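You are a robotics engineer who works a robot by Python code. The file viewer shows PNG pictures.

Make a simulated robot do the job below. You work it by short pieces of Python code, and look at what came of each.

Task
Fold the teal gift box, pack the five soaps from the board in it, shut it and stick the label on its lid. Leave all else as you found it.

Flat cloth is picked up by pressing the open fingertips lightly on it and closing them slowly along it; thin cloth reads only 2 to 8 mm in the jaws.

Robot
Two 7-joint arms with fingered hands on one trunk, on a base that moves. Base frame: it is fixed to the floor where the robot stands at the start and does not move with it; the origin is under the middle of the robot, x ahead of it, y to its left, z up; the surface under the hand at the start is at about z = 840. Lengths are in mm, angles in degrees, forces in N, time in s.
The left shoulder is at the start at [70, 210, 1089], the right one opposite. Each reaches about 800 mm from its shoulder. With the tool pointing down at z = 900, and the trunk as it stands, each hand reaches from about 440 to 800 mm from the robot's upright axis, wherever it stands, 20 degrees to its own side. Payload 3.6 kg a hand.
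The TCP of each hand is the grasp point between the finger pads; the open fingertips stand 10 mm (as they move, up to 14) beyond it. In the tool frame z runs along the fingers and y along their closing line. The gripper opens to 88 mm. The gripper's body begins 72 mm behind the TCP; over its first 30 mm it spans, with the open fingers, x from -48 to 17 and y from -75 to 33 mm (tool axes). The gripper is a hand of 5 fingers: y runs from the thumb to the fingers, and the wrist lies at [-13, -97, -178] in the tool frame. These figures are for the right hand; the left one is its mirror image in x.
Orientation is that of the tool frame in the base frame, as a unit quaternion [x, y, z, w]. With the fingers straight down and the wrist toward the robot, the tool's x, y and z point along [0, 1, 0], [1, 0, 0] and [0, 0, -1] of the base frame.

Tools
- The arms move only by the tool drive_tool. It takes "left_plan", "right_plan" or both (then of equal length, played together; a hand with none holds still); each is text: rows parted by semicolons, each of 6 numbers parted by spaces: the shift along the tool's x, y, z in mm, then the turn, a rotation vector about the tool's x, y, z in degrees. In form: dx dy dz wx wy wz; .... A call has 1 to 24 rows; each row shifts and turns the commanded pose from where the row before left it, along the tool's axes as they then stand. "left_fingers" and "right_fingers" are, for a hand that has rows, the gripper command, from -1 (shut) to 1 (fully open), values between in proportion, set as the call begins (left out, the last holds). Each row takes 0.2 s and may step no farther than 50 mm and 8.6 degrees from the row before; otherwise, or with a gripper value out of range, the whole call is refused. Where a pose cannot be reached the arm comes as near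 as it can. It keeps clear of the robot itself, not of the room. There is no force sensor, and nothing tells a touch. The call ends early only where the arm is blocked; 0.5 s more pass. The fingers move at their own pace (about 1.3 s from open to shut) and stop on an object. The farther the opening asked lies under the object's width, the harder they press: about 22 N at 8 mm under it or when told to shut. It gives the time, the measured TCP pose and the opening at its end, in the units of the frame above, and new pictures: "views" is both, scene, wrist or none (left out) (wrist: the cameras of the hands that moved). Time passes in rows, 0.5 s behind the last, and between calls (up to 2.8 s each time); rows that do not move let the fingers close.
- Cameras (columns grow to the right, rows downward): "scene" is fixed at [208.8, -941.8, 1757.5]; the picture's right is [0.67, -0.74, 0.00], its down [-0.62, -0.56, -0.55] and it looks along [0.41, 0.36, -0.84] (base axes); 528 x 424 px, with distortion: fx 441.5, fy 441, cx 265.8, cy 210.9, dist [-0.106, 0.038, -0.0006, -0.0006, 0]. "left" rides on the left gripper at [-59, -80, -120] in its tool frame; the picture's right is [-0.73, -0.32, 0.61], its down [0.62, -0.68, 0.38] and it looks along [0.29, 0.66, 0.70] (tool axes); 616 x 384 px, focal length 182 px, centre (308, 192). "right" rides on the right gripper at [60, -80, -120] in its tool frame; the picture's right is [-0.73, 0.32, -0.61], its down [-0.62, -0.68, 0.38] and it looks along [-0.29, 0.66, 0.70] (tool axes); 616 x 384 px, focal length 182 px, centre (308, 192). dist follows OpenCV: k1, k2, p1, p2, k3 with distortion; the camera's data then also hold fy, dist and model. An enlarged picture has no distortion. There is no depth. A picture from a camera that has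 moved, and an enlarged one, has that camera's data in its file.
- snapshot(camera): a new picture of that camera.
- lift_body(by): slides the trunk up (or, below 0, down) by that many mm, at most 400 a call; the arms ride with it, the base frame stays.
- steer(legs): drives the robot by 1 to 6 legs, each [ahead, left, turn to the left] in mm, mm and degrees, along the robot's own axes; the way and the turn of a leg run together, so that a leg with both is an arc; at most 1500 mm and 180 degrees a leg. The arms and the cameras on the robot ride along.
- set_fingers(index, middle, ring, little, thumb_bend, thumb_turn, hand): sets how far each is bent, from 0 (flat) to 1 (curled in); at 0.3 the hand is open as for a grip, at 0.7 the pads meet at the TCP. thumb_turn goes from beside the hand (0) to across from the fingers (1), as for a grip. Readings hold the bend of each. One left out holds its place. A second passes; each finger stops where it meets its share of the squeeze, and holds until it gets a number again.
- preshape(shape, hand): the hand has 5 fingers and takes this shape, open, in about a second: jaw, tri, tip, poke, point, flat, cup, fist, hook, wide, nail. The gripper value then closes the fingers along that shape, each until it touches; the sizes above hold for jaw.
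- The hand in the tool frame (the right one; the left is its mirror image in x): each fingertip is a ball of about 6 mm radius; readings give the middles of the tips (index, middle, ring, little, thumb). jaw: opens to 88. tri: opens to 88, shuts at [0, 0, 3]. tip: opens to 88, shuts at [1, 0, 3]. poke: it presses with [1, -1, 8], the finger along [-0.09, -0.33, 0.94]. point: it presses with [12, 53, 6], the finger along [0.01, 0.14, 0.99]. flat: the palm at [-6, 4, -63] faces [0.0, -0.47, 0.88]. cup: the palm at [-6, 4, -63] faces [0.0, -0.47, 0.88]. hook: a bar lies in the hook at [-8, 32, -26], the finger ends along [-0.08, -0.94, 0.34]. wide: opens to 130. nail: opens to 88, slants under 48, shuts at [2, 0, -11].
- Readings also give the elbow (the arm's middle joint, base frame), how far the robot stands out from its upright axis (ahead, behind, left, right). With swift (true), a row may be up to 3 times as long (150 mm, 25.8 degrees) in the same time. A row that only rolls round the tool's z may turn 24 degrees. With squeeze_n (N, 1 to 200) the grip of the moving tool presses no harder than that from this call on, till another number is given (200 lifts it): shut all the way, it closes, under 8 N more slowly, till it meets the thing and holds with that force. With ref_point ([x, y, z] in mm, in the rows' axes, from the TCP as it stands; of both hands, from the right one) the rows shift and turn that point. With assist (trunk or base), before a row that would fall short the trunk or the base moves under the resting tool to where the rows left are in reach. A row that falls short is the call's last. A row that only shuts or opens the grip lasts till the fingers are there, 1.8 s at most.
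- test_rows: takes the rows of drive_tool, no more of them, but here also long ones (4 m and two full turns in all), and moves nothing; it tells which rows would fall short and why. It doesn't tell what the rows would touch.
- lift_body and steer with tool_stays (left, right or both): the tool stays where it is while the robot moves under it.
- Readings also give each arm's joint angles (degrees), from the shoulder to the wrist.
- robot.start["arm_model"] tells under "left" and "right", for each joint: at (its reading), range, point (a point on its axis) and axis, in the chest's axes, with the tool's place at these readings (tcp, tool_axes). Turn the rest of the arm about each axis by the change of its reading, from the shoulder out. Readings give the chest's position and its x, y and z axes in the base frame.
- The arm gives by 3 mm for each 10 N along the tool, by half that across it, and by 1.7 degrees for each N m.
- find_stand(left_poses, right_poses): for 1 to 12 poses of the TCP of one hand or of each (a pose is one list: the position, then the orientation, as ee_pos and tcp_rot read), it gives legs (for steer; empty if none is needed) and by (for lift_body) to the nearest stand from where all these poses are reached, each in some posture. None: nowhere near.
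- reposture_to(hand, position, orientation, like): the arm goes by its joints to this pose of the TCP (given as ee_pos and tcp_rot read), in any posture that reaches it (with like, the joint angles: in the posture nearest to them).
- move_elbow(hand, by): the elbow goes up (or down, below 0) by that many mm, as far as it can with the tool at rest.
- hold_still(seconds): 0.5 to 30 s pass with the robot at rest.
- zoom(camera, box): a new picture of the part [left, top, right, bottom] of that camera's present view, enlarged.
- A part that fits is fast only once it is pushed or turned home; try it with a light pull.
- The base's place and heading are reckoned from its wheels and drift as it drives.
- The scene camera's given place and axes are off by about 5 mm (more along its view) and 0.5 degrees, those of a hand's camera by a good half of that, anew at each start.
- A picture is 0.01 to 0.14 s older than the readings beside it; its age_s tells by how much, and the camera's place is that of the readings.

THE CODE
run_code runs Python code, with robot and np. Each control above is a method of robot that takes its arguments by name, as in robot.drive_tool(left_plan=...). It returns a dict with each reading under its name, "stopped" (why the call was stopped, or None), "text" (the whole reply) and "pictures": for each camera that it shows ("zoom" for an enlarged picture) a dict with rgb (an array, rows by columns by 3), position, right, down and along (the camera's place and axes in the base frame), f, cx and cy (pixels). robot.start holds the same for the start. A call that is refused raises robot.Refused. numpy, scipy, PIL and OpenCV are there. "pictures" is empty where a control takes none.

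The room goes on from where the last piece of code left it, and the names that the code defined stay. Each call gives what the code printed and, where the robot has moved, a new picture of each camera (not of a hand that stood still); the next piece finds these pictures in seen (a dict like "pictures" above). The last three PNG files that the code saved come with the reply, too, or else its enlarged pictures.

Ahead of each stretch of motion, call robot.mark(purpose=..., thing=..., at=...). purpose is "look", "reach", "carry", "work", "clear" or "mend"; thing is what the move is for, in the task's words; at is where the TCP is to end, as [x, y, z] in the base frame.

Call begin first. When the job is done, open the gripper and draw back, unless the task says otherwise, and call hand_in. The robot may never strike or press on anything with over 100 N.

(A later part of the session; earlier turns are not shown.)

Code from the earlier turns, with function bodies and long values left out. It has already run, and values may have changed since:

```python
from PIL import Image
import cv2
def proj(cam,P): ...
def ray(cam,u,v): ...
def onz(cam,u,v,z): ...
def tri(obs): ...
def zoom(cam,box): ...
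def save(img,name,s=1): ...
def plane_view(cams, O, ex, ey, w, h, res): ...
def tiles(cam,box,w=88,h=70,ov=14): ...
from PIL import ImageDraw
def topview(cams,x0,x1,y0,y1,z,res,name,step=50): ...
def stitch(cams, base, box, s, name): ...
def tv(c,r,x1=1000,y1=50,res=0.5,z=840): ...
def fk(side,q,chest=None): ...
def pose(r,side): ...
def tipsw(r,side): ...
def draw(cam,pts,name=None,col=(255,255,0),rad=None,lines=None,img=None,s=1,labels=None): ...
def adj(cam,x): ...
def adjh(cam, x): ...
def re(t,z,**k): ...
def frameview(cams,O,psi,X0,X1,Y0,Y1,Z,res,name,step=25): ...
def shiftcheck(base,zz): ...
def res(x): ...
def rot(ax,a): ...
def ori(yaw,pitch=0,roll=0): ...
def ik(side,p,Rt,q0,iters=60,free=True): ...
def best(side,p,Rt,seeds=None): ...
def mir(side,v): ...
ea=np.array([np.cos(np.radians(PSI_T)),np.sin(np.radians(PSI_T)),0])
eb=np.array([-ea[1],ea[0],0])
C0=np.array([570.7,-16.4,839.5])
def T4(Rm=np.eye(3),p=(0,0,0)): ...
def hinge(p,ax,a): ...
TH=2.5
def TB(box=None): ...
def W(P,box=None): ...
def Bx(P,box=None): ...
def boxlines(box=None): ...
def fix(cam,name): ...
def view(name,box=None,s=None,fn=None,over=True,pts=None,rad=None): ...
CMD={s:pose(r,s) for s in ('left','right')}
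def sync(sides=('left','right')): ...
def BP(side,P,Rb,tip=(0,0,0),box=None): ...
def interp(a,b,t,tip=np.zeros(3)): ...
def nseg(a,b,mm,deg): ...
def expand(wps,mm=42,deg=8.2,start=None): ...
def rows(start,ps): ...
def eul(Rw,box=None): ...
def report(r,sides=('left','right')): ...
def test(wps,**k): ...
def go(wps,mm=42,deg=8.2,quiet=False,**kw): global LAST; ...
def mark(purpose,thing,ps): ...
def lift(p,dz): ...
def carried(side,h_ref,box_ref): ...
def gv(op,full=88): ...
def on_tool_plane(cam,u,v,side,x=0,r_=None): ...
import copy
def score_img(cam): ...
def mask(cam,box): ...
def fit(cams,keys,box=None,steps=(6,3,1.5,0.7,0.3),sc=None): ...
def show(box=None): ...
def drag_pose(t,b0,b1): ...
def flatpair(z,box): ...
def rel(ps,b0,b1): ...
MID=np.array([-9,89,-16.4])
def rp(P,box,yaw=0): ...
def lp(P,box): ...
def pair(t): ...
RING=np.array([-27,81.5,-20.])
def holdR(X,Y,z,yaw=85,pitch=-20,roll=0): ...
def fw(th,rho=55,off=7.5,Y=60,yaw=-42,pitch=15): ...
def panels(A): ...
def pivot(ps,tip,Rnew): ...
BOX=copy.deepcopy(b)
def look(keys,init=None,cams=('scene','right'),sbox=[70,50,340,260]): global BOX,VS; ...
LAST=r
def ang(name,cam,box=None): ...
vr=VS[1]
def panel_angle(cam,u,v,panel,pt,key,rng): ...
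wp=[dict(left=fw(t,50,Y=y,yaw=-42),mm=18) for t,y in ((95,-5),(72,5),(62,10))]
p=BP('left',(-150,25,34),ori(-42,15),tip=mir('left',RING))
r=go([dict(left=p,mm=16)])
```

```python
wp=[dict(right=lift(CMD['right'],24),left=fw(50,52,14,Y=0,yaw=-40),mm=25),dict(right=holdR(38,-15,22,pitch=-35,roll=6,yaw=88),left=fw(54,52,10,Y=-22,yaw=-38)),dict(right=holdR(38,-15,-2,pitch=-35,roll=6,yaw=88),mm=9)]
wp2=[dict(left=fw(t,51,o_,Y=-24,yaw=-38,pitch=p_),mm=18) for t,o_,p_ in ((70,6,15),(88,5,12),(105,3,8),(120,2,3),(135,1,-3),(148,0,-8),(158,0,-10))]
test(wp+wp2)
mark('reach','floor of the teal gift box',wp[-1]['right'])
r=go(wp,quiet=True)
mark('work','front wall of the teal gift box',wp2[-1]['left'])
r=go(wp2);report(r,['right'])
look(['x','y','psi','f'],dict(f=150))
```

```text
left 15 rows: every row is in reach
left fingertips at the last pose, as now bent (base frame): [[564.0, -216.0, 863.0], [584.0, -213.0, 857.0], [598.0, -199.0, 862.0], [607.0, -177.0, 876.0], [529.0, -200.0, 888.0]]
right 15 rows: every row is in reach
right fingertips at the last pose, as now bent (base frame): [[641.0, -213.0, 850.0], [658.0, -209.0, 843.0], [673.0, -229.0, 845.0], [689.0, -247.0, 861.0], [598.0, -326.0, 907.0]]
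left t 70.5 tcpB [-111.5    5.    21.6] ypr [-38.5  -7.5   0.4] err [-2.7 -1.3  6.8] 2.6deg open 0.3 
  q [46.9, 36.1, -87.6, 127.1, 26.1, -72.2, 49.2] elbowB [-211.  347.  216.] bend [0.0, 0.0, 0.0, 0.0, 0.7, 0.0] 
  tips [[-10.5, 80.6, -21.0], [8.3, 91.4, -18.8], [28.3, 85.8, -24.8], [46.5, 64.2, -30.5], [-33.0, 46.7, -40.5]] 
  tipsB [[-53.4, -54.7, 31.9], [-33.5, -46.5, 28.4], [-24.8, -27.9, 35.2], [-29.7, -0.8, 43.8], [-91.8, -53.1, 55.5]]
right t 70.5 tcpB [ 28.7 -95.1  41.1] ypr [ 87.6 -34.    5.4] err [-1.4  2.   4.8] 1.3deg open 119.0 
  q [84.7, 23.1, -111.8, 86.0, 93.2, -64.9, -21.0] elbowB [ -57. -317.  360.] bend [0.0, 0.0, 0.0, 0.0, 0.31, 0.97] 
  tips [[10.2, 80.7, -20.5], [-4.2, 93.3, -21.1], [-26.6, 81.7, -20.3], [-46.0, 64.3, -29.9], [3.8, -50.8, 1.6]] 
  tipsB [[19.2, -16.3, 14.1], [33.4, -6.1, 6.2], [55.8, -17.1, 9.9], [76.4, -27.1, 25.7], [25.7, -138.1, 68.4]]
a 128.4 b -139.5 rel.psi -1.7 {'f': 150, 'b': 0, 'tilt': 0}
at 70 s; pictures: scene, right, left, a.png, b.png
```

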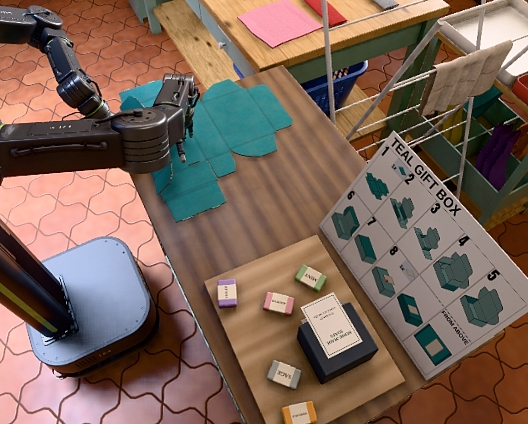

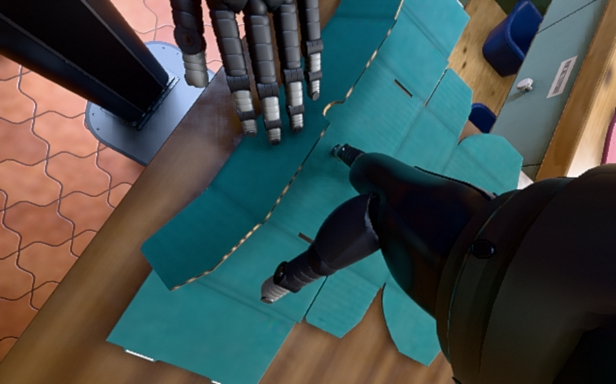

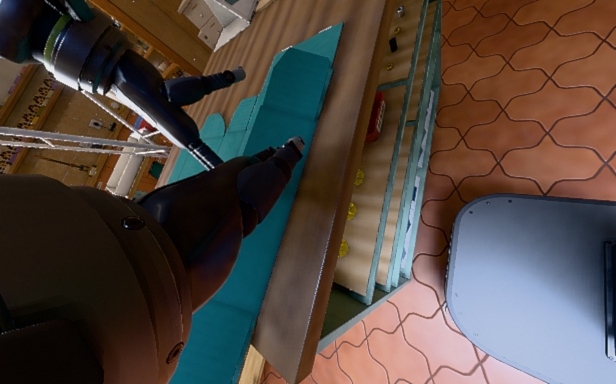

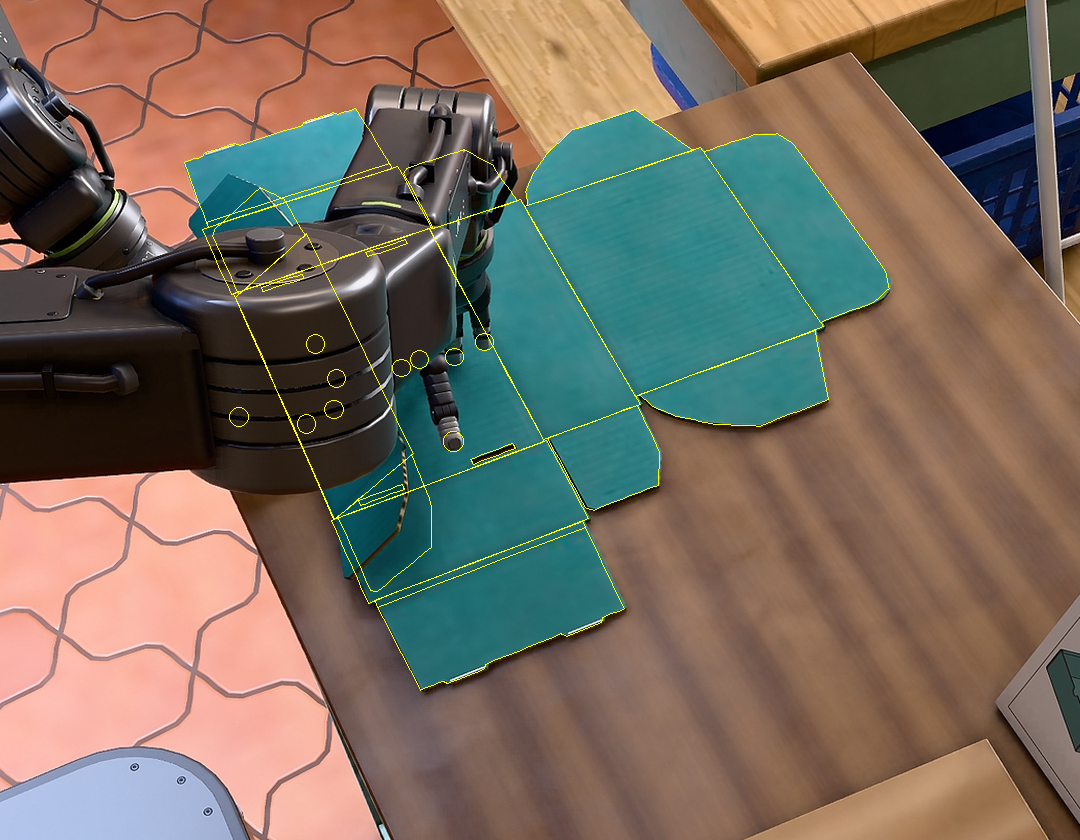

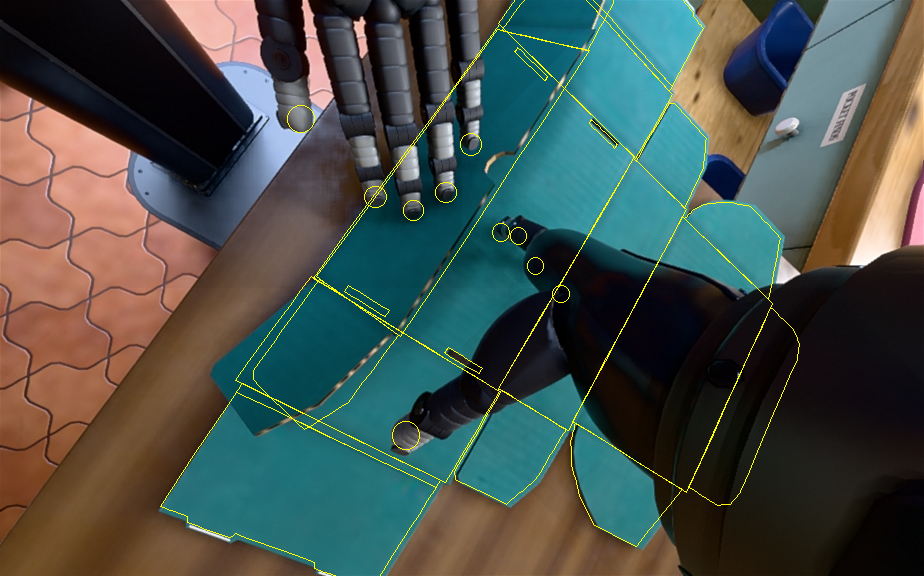

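```python
vr=VS[1];print(panel_angle(vr,392,334,'f',(-143.5,-110),'f',(100,180)),panel_angle(vr,494,186,'f',(-143.5,-11),'f',(100,180)))
wp=[dict(left=fw(t,50,o_,Y=-24,yaw=-38,pitch=p_),mm=20) for t,o_,p_ in ((130,6,0),(105,8,8),(85,9,12),(66,12,15))]
mark('clear','front wall of the teal gift box',wp[-1]['left'])
r=go(wp)
look(['x','y','psi','f','efL','efR'],dict(f=80))
```

```text
(np.float64(141.5), np.float64(0.2014696386775648)) (np.float64(143.0), np.float64(1.3561541970473534))
left t 72.3 tcpB [-179.8    2.1    3.8] ypr [-37.9  14.9   0.1] err [-0.5  2.1  2.2] 0.2deg open 0.3 
  q [25.9, 44.2, -93.3, 134.1, -22.2, -60.4, 65.3] elbowB [-295.  390.  184.] bend [0.0, 0.0, 0.01, 0.0, 0.7, 0.0] 
  tips [[-10.5, 80.6, -21.0], [8.9, 90.2, -16.4], [28.3, 81.2, -20.5], [46.5, 64.2, -30.5], [-33.0, 46.7, -40.5]] 
  tipsB [[-129.1, -50.8, 44.8], [-108.9, -41.9, 42.8], [-104.7, -20.6, 44.5], [-108.5, 5.4, 49.8], [-172.7, -45.3, 54.9]]
a 129.2 b -140.5 rel.psi -1.4 {'f': 73.2, 'b': 0, 'tilt': 0, 'efL': -5.2, 'efR': -3.3}
at 72 s; pictures: scene, left, a.png, b.png
```

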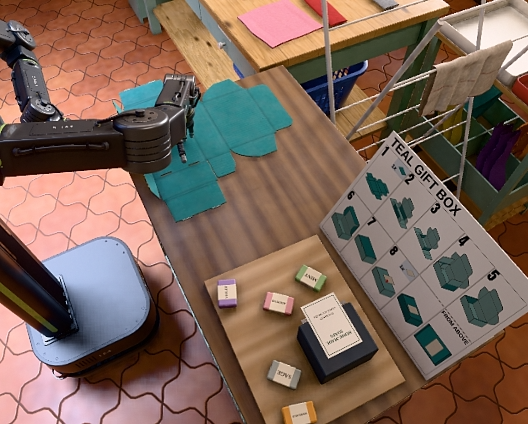

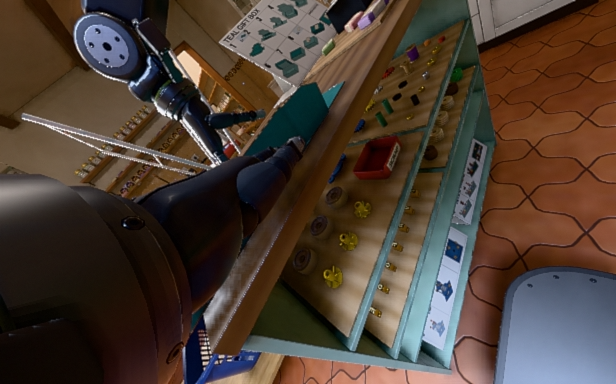

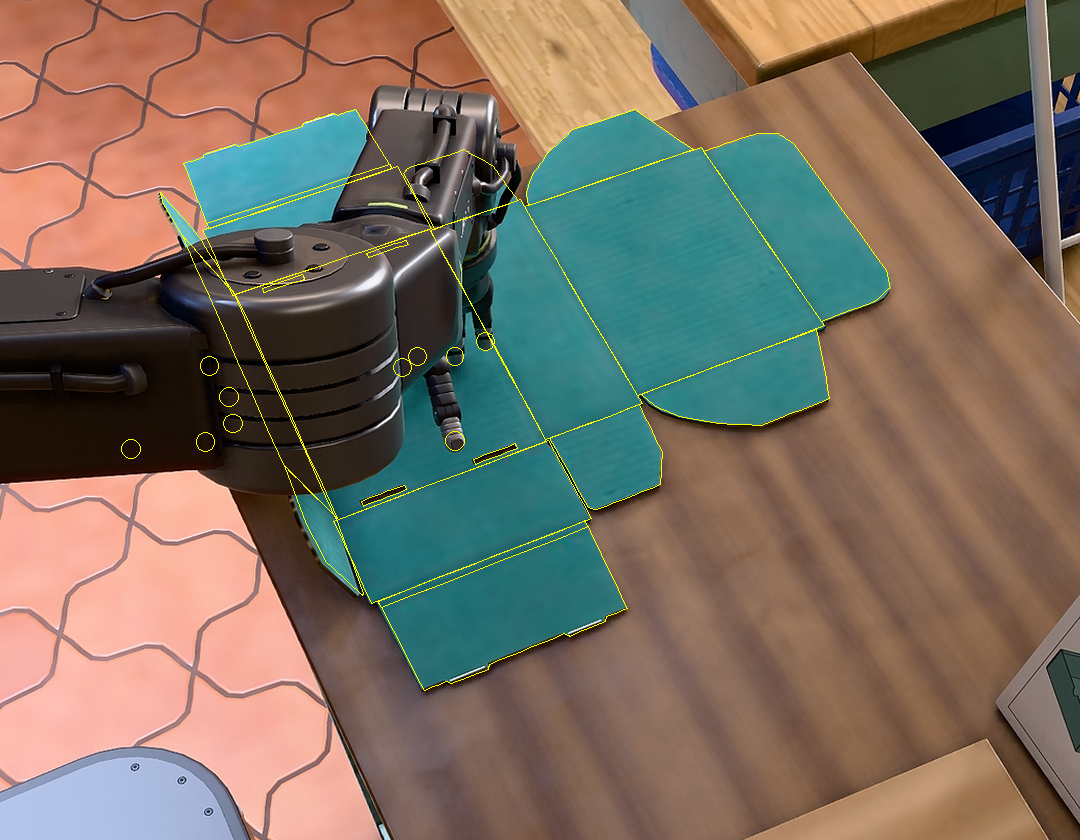

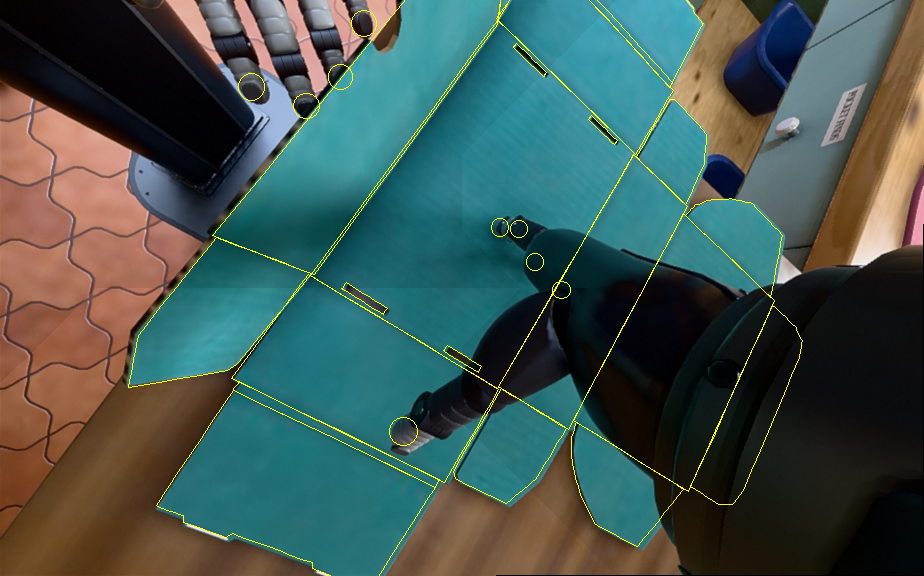

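```python
def fwm(th,rho,off,Y,yaw,pitch,w):
    t=np.radians(th);tip=mir('left',RING*(1-w)+MID*w)
    return BP('left',(-73.5-rho*np.cos(t)-off*np.sin(t),Y,-0.5+rho*np.sin(t)-off*np.cos(t)),ori(yaw,pitch),tip=tip)
wp2=[dict(left=fwm(*a),mm=18) for a in ((76,53,6,-24,-42,10,0),(92,53,4,-24,-46,3,0),(108,54,2,-24,-50,-5,0),(124,55,0,-26,-55,-14,0.2),(139,56,-1,-30,-60,-22,0.5),(152,57,-2,-36,-63,-28,0.8),(163,58,-3,-40,-65,-32,1),(170,58,-3,-40,-65,-32,1))]
test(wp2)
def chain(side,wps,q0=None):
    ex=expand(wps)[side];q=np.array(q0 or LAST[side+'_joint angles']);c=np.array(LAST['chest position']);A=np.array(LAST['chest axes']).T;o=[]
    for p,Rm in ex:
        q,e=ik(side,A.T@(p-c),A.T@Rm,q);o.append((q.round(),round(e,1)))
    return o
print(chain('left',wp2)[-1])
for w in wp2[-2:]:
    p,Rm=w['left'];print(Bx(p+np.array([[-10.5,80.6,-21],[10,89,-16],[27,81,-20],[46,64,-30],[-33,47,-40],[-59,-80,-120],[13,-97,-178],[13,20,-75]])@Rm.T).round())
p,Rm=pose(LAST,'right');print(Bx(p+np.array([[60,-80,-120],[-13,-97,-178],[10,20,-70]])@Rm.T).round())
```

```text
left 13 rows: every row is in reach
left fingertips at the last pose, as now bent (base frame): [[592.0, -220.0, 857.0], [611.0, -223.0, 848.0], [630.0, -217.0, 856.0], [648.0, -208.0, 874.0], [567.0, -202.0, 891.0]]
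(array([ 68.,  24., -94., 103.,  67., -78.,  14.]), np.float64(0.1))
[[ -37.  -44.   22.]
 [ -16.  -39.   13.]
 [  -3.  -28.   21.]
 [  10.  -12.   38.]
 [ -65.  -37.   56.]
 [-116.   11.  191.]
 [ -44.   27.  249.]
 [ -25.  -13.  100.]]
[[ -36.  -44.   15.]
 [ -15.  -39.    6.]
 [  -2.  -28.   14.]
 [  12.  -12.   31.]
 [ -64.  -37.   49.]
 [-115.   11.  184.]
 [ -43.   27.  242.]
 [ -24.  -13.   93.]]
[[-32. -92. 191.]
 [ 48. -81. 241.]
 [ 13. -41.  89.]]
at 72 s; pictures: scene
```

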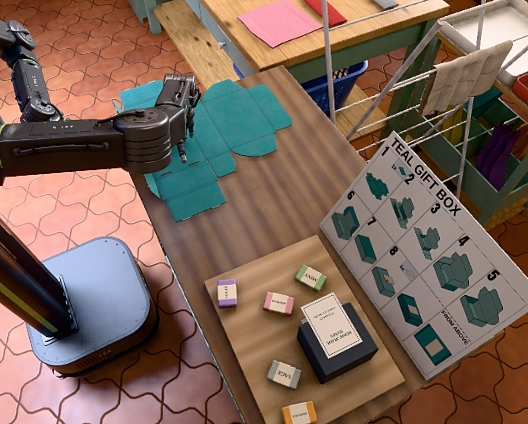

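```python
wp2=[dict(left=fwm(*a),mm=18) for a in ((76,52,6,-30,-38,13,0),(92,52,4,-30,-38,10,0),(108,53,2,-30,-38,6,0),(124,54,0,-32,-38,1,0.2),(139,55,-1,-36,-38,-4,0.5),(152,55,-2,-42,-38,-8,0.8),(163,55,-4,-46,-38,-11,1),(172,54,-5,-46,-38,-12,1))]
test(wp2)
mark('work','front wall of the teal gift box',wp2[-1]['left'])
r=go(wp2+[dict(left=wp2[-1]['left'],n=4)]);report(r,['right'])
look(['x','y','psi'],dict(f=160,efL=-35,efR=-35))
```

```text
left 8 rows: every row is in reach
left fingertips at the last pose, as now bent (base frame): [[586.0, -231.0, 850.0], [606.0, -227.0, 843.0], [619.0, -212.0, 849.0], [627.0, -190.0, 863.0], [551.0, -218.0, 876.0]]
left t 75.3 tcpB [-98.2  -0.6  18.9] ypr [-39.2  -6.5   1.1] err [-2.  -3.2 14.4] 5.8deg open 0.3 
  q [47.1, 33.0, -86.0, 122.4, 26.0, -72.1, 49.5] elbowB [-195.  340.  212.] bend [0.0, 0.0, 0.0, 0.0, 0.7, 0.0] 
  tips [[-10.5, 80.6, -21.0], [8.6, 93.1, -21.1], [29.2, 85.9, -26.1], [46.5, 64.2, -30.5], [-33.0, 46.7, -40.5]] 
  tipsB [[-41.0, -61.0, 30.5], [-19.3, -54.0, 29.5], [-11.5, -34.0, 35.7], [-17.0, -7.4, 42.8], [-79.9, -58.9, 53.3]]
right t 75.3 tcpB [ 13.8 -96.5  40.9] ypr [ 84.1 -34.3   5.3] err [-0.4  2.3  4.6] 1.4deg open 118.8 
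  q [84.7, 23.0, -111.9, 85.8, 93.1, -65.0, -20.6] elbowB [ -86. -312.  360.] bend [0.0, 0.0, 0.0, 0.0, 0.31, 0.97] 
  tips [[8.1, 80.7, -21.0], [-5.1, 94.2, -23.4], [-26.6, 81.7, -20.3], [-46.0, 64.3, -29.9], [3.8, -50.8, 1.6]] 
  tipsB [[11.2, -17.3, 13.7], [25.1, -6.1, 6.9], [45.5, -20.4, 9.3], [65.5, -31.5, 25.2], [8.1, -139.0, 68.4]]
a 146.1 b -143.3 rel.psi 2.7 {'f': 160, 'b': 0, 'tilt': 0, 'efL': -35, 'efR': -35}
at 75 s; pictures: scene, left, a.png, b.png
```

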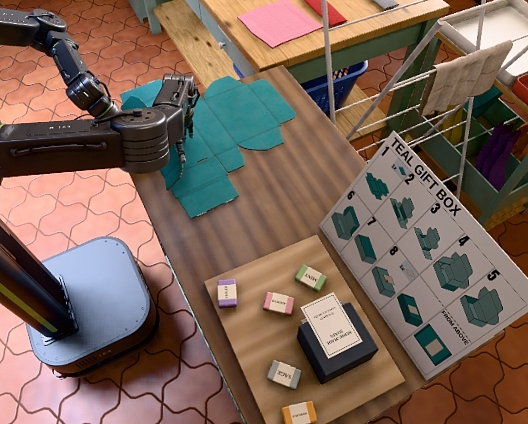

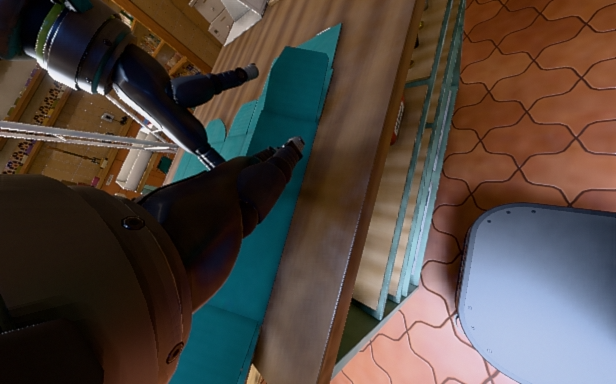

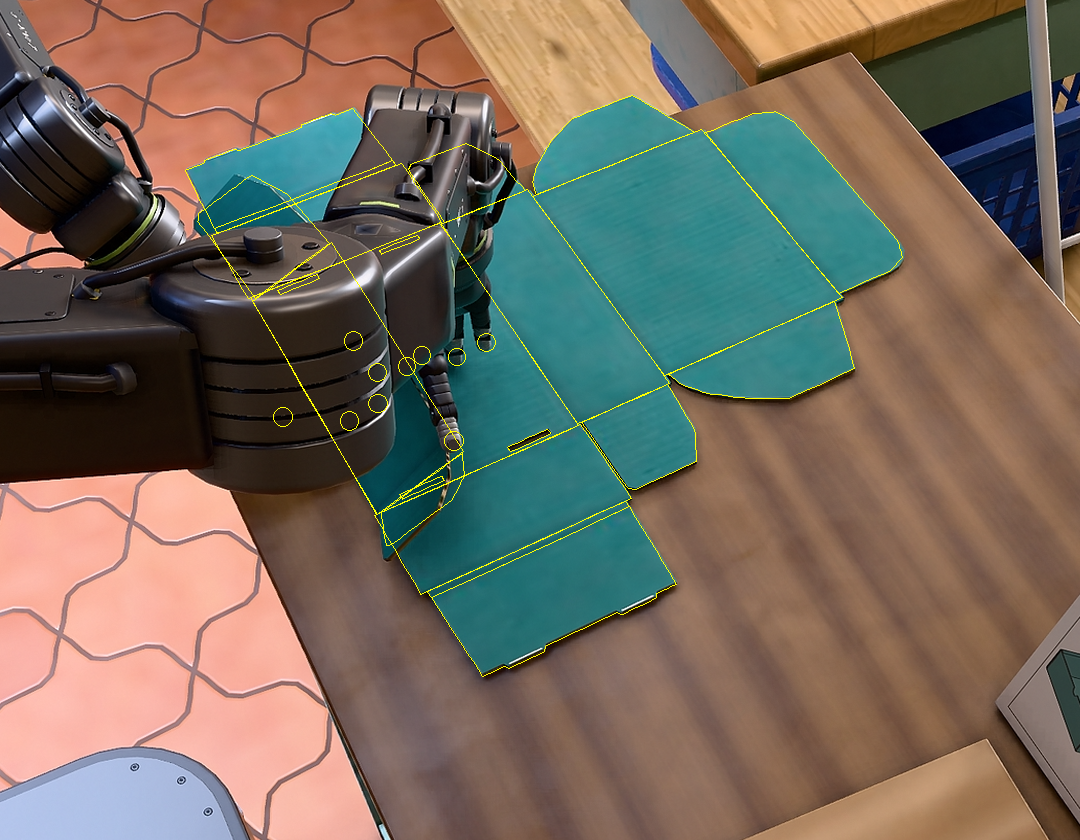

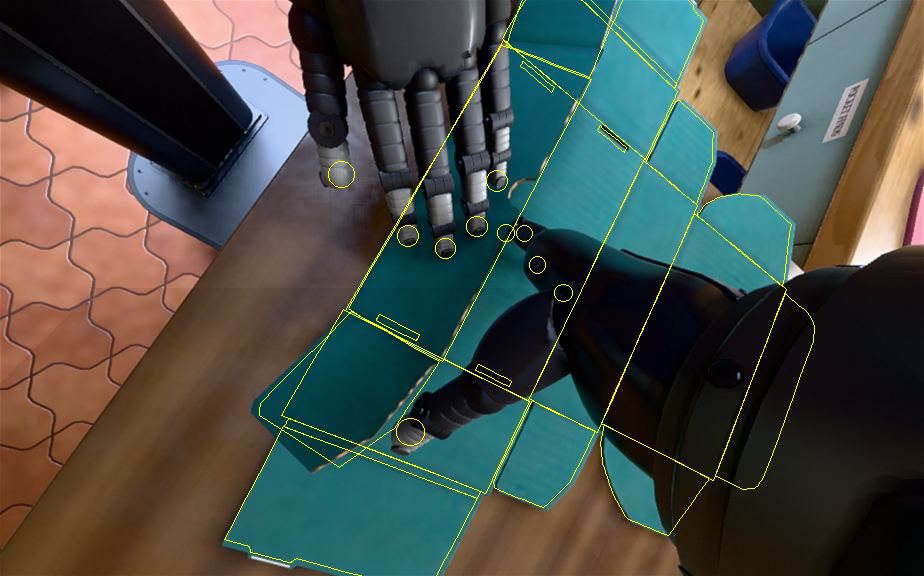

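```python
vr=VS[1];print(panel_angle(vr,441,358,'f',(-143.5,-110),'f',(100,180)),panel_angle(vr,511,205,'f',(-143.5,-11),'f',(100,180)))
v=view('right',[140,100,400,330],s=4,fn=None);save(v['rgb'],'c.png')
r=go([dict(left=lift(CMD['left'],10),n=2)],quiet=True)
r=robot.hold_still(seconds=3);LAST=r;report(r,['left'])
wp=[dict(left=fw(t,45,o_,Y=-34,yaw=-38,pitch=p_),mm=20) for t,o_,p_ in ((130,6,-3),(105,8,6),(85,9,12),(68,12,15))]
mark('clear','front wall of the teal gift box',wp[-1]['left'])
r=go(wp)
look(['x','y','psi','f','efL','efR'],dict(f=80,efL=0,efR=0))
```

```text
(np.float64(174.0), np.float64(1.5747747755361083)) (np.float64(138.0), np.float64(2.4369225661022145))
left t 79.4 tcpB [-115.9   10.8   24.8] ypr [-43.6  -8.4   0.5] err [-3.4 -2.2 10.3] 4.0deg open 0.3 
  q [52.0, 32.8, -89.1, 122.6, 30.2, -72.3, 51.4] elbowB [-171.  358.  231.] bend [0.0, 0.01, 0.01, 0.0, 0.7, 0.0] 
  tips [[-10.5, 80.6, -21.0], [8.2, 88.0, -15.5], [27.1, 81.7, -19.1], [46.5, 64.2, -30.5], [-33.0, 46.7, -40.5]] 
  tipsB [[-63.2, -54.0, 33.7], [-45.6, -44.9, 27.3], [-36.7, -27.3, 32.0], [-34.7, -2.5, 46.0], [-101.1, -49.2, 57.8]]
left t 81.2 tcpB [-176.5   -8.3    0. ] ypr [-37.9  15.1  -0.2] err [-0.5  1.7  1.9] 0.2deg open 0.3 
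  q [32.6, 36.2, -97.9, 129.1, -21.0, -67.1, 72.0] elbowB [-246.  377.  174.] bend [0.0, 0.0, 0.0, 0.0, 0.7, 0.0] 
  tips [[-10.5, 80.6, -21.0], [9.3, 88.7, -16.0], [27.1, 81.7, -19.1], [46.5, 64.2, -30.5], [-33.0, 46.7, -40.5]] 
  tipsB [[-125.8, -61.0, 41.3], [-106.5, -51.0, 38.5], [-101.5, -32.3, 39.6], [-105.2, -4.7, 46.0], [-169.4, -55.5, 51.4]]
a 146.9 b -143.2 rel.psi 2.7 {'f': 85.5, 'b': 0, 'tilt': 0, 'efL': 4.5, 'efR': -10.8}
at 81 s; pictures: scene, left, c.png, a.png, b.png
```

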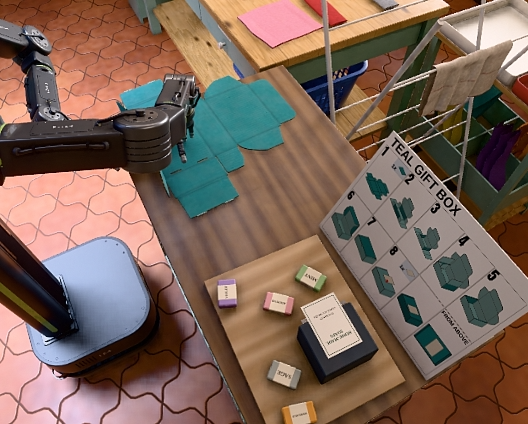

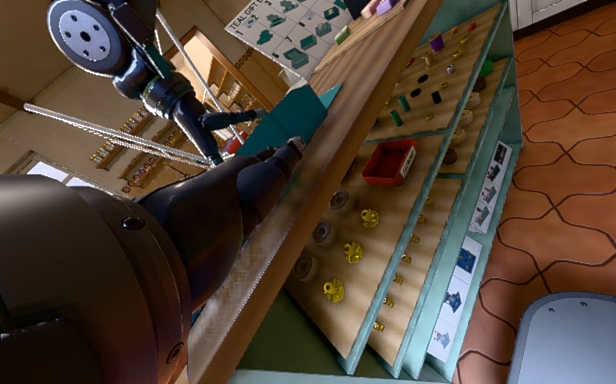

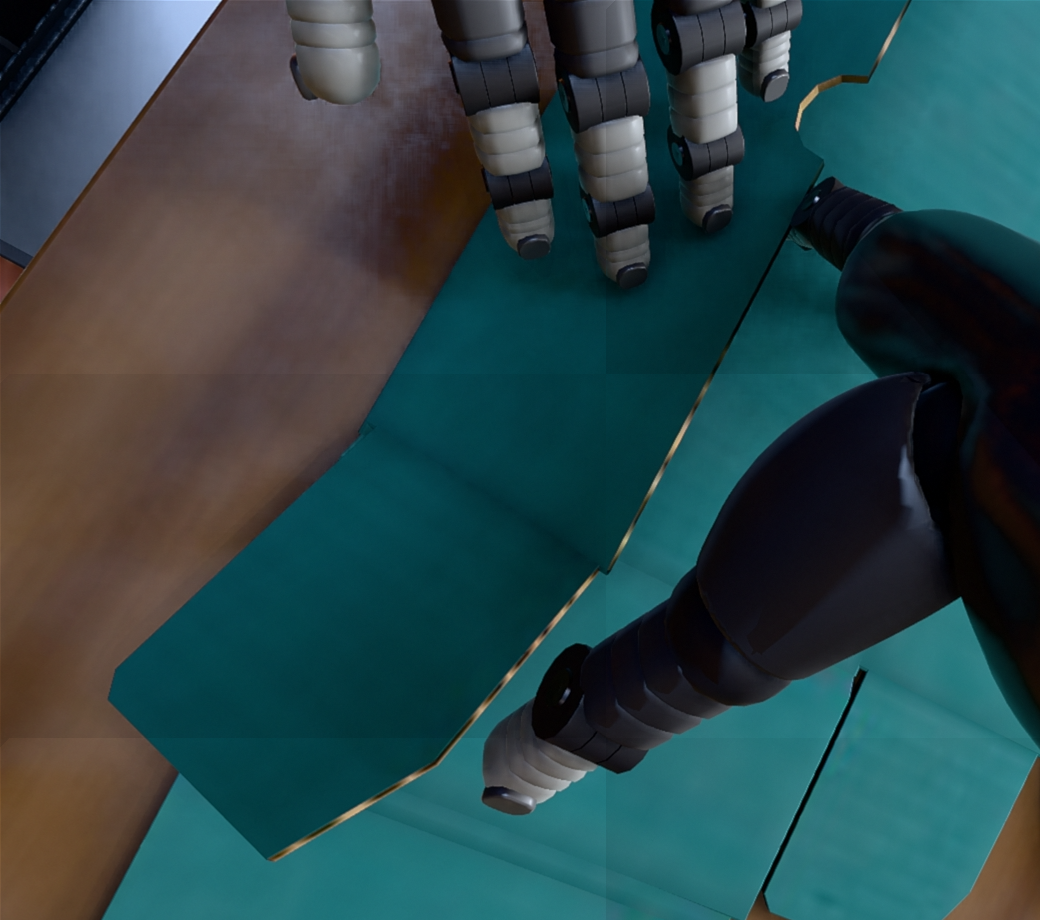

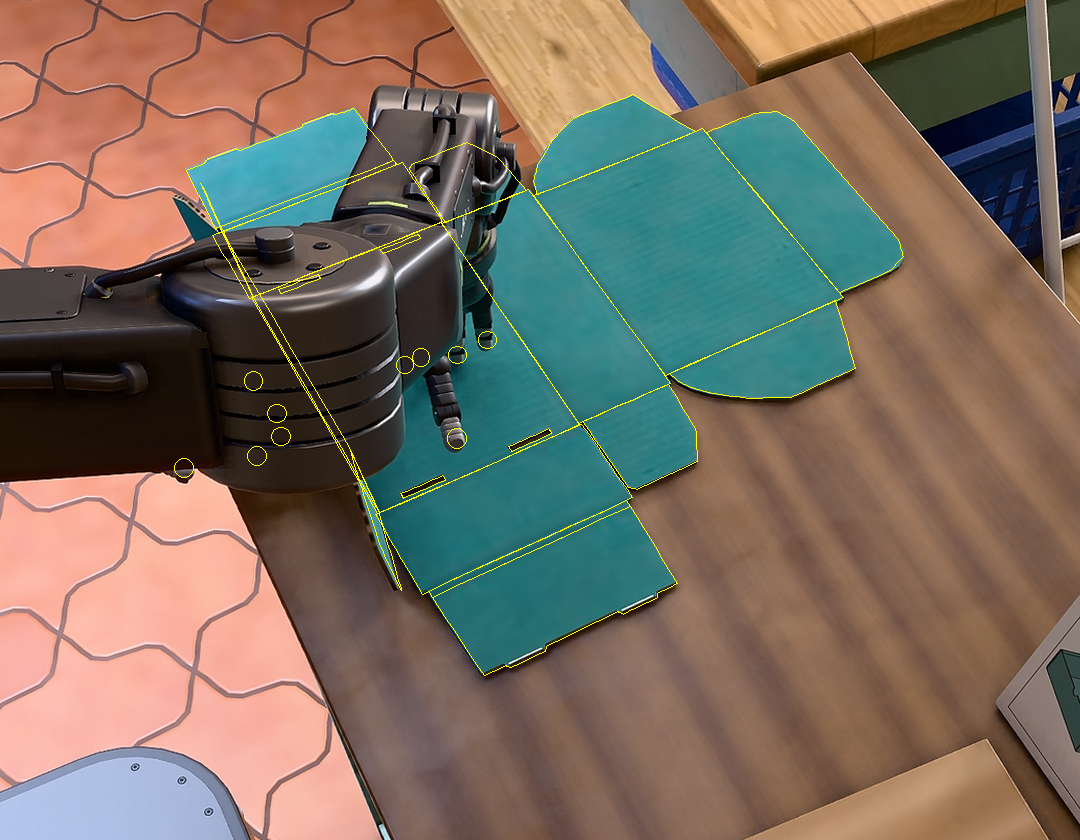

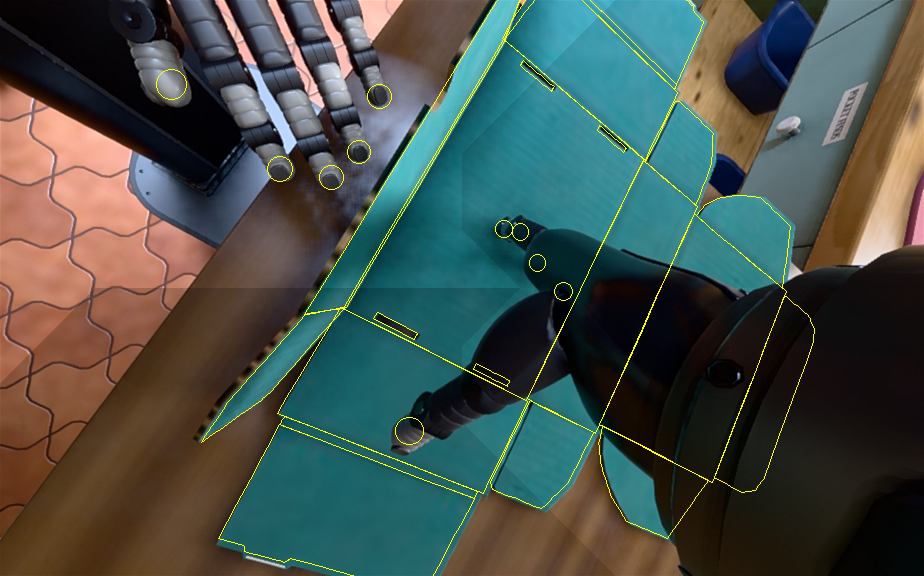

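```python
MCP=np.array([[10,17,-55],[-9,19,-55],[-25,16,-57],[-40,11,-60.]]);LEN=np.array([[35,20,16],[40,22,18],[37,21,17],[29,17,15.]])
def finger_pts(i,tip):
    m=MCP[i];L=LEN[i];d=tip[1:]-m[1:];D=np.linalg.norm(d);sc=max(1,D/L.sum());L=L*sc
    bs=np.radians(np.linspace(0,115,116));v=L[0]+L[1]*np.exp(1j*bs)+L[2]*np.exp(1.75j*bs);k=np.argmin(abs(abs(v)-D));b=bs[k]
    a=np.angle(d[0]+1j*d[1])-np.angle(v[k]);c=np.cumsum([0,L[0]*np.exp(1j*a),L[1]*np.exp(1j*(a+b)),L[2]*np.exp(1j*(a+1.75*b))])
    f=np.cumsum([0,*L])/L.sum()
    return np.c_[m[0]+(tip[0]-m[0])*f,m[1]+c.real,m[2]+c.imag]
def hand_spheres(side,tips):
    tips=np.array([mir(side,t) for t in tips]);S_=[]
    def cap(a,b,r0,r1,n,name):
        for t in np.linspace(0,1,n): S_.append((np.array(a,float)*(1-t)+np.array(b,float)*t,r0*(1-t)+r1*t,name))
    for i,nm in enumerate(('index','middle','ring','little')):
        p=finger_pts(i,tips[i]);cap(p[0],p[1],8,8,5,nm+'1');cap(p[1],p[2],7.5,7,3,nm+'2');cap(p[2],p[3],7,6.5,3,nm+'tip')
    for x0,x1 in ((6,0),(-12,-13),(-33,-26)): cap((x0,9,-61),(x1,-38,-98),13,16,5,'palm')
    c=np.array([6,-22,-78.]);t=tips[4];d=t-c;D=np.linalg.norm(d);u=d/D
    out=np.array([0.3,-1,0.]);out-=u*(out@u);out/=np.linalg.norm(out);h=np.sqrt(max(0,44**2-(D/2)**2))*0.75
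    m1=c+d*0.42+out*(h*0.9+2);m2=c+d*0.78+out*(h*0.9+1)
    cap(c+0.15*(m1-c),m1,15,11,4,'thumb0');cap(m1,m2,9,8.5,4,'thumb1');cap(m2,t,8,7,3,'thumbtip')
    ax=np.array([0,0.6,0.8]);w=np.array([-13,-97,-178.]);n1=np.array([1.,0,0]);n2=np.cross(ax,n1)
    for s_,rr in ((80,24),(62,26),(40,26)):
        for a in np.arange(0,360,45): S_.append((w+ax*s_+rr*(n1*np.cos(np.radians(a))+n2*np.sin(np.radians(a))),12,'flange'))
    S_.append((w,58,'wrist'))
    al=np.array([-0.29,0.66,0.70]);S_.append((np.array([60,-80,-120.])-12*al,22,'camera'))
    return np.array([mir(side,s[0]) for s in S_]),np.array([s[1] for s in S_]),[s[2] for s in S_]
def world_spheres(side,ps=None,tips=None):
    ps=ps or pose(LAST,side);c,r_,n=hand_spheres(side,LAST[side+'_fingertips'] if tips is None else tips);return ps[0]+c@ps[1].T,r_,n
def drawhand(cam,sides,name,lines=None):
    im=Image.fromarray(draw(cam,None,lines=lines));d=ImageDraw.Draw(im)
    for s in sides:
        c,r_,n=world_spheres(s);U=proj(cam,c);z=(c-cam['position'])@cam['along']
        for u,rr,zz in zip(U,r_,z):
            if zz>60: k=rr*cam['f']/zz;d.ellipse([u[0]-k,u[1]-k,u[0]+k,u[1]+k],outline=(255,120,0))
    im.save(name)
def clearance(side,ps,box=None,tips=None,skip=()):
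    """smallest gap between each hand part and each panel / the table"""
    box=box or BOX;c,r_,n=world_spheres(side,ps,tips);cb_=Bx(c,box);out={}
    for k,(T,p) in panels(box['A']).items():
        if k.startswith('slot') or k in skip: continue
        q=(cb_-T[:3,3])@T[:3,:3];poly=p[:,:2].astype(np.float32)
        d2=np.array([max(0,-cv2.pointPolygonTest(poly,(float(a),float(b)),True)) for a,b in q[:,:2]])
        d=np.hypot(d2,np.maximum(0,abs(q[:,2]-TH/2)-1.5))-r_
        for dd,nn in zip(d,n):
            if dd<out.get((nn,k),1e9): out[(nn,k)]=dd
    t=c-C0;a_=t@ea;b_=t@eb;d=np.sqrt(np.maximum(0,-a_)**2+np.maximum(0,b_)**2+np.maximum(0,c[:,2]-box['O'][2])**2)-r_
    for dd,nn in zip(d,n):
        if dd<out.get((nn,'table'),1e9): out[(nn,'table')]=dd
    return out
def near(side,ps,box=None,tips=None,lim=5,skip=(),top=7):
    o=clearance(side,ps,box,tips,skip);return ', '.join('%s/%s %.0f'%(k[0],k[1],v) for k,v in sorted(o.items(),key=lambda kv:kv[1])[:top] if v<lim)
def gap(pl,pr,tl=None,tr=None):
    a,ra,na=world_spheres('left',pl,tl);b,rb,nb=world_spheres('right',pr,tr);D=np.linalg.norm(a[:,None]-b[None],axis=2)-ra[:,None]-rb[None];i,j=np.unravel_index(D.argmin(),D.shape);return round(D[i,j]),na[i],nb[j]
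def withA(**k): b=copy.deepcopy(BOX);b['A'].update(k);return b
vl=view('left',[120,0,420,200],s=4);drawhand(vl,['right'],'a.png')
vr=view('right',[0,0,330,200],s=3.5);drawhand(vr,['left'],'b.png')
vs=view('scene',[40,30,220,200],s=6);drawhand(vs,['left','right'],'c.png')
```

```text
at 81 s; pictures: a.png, b.png, c.png
```

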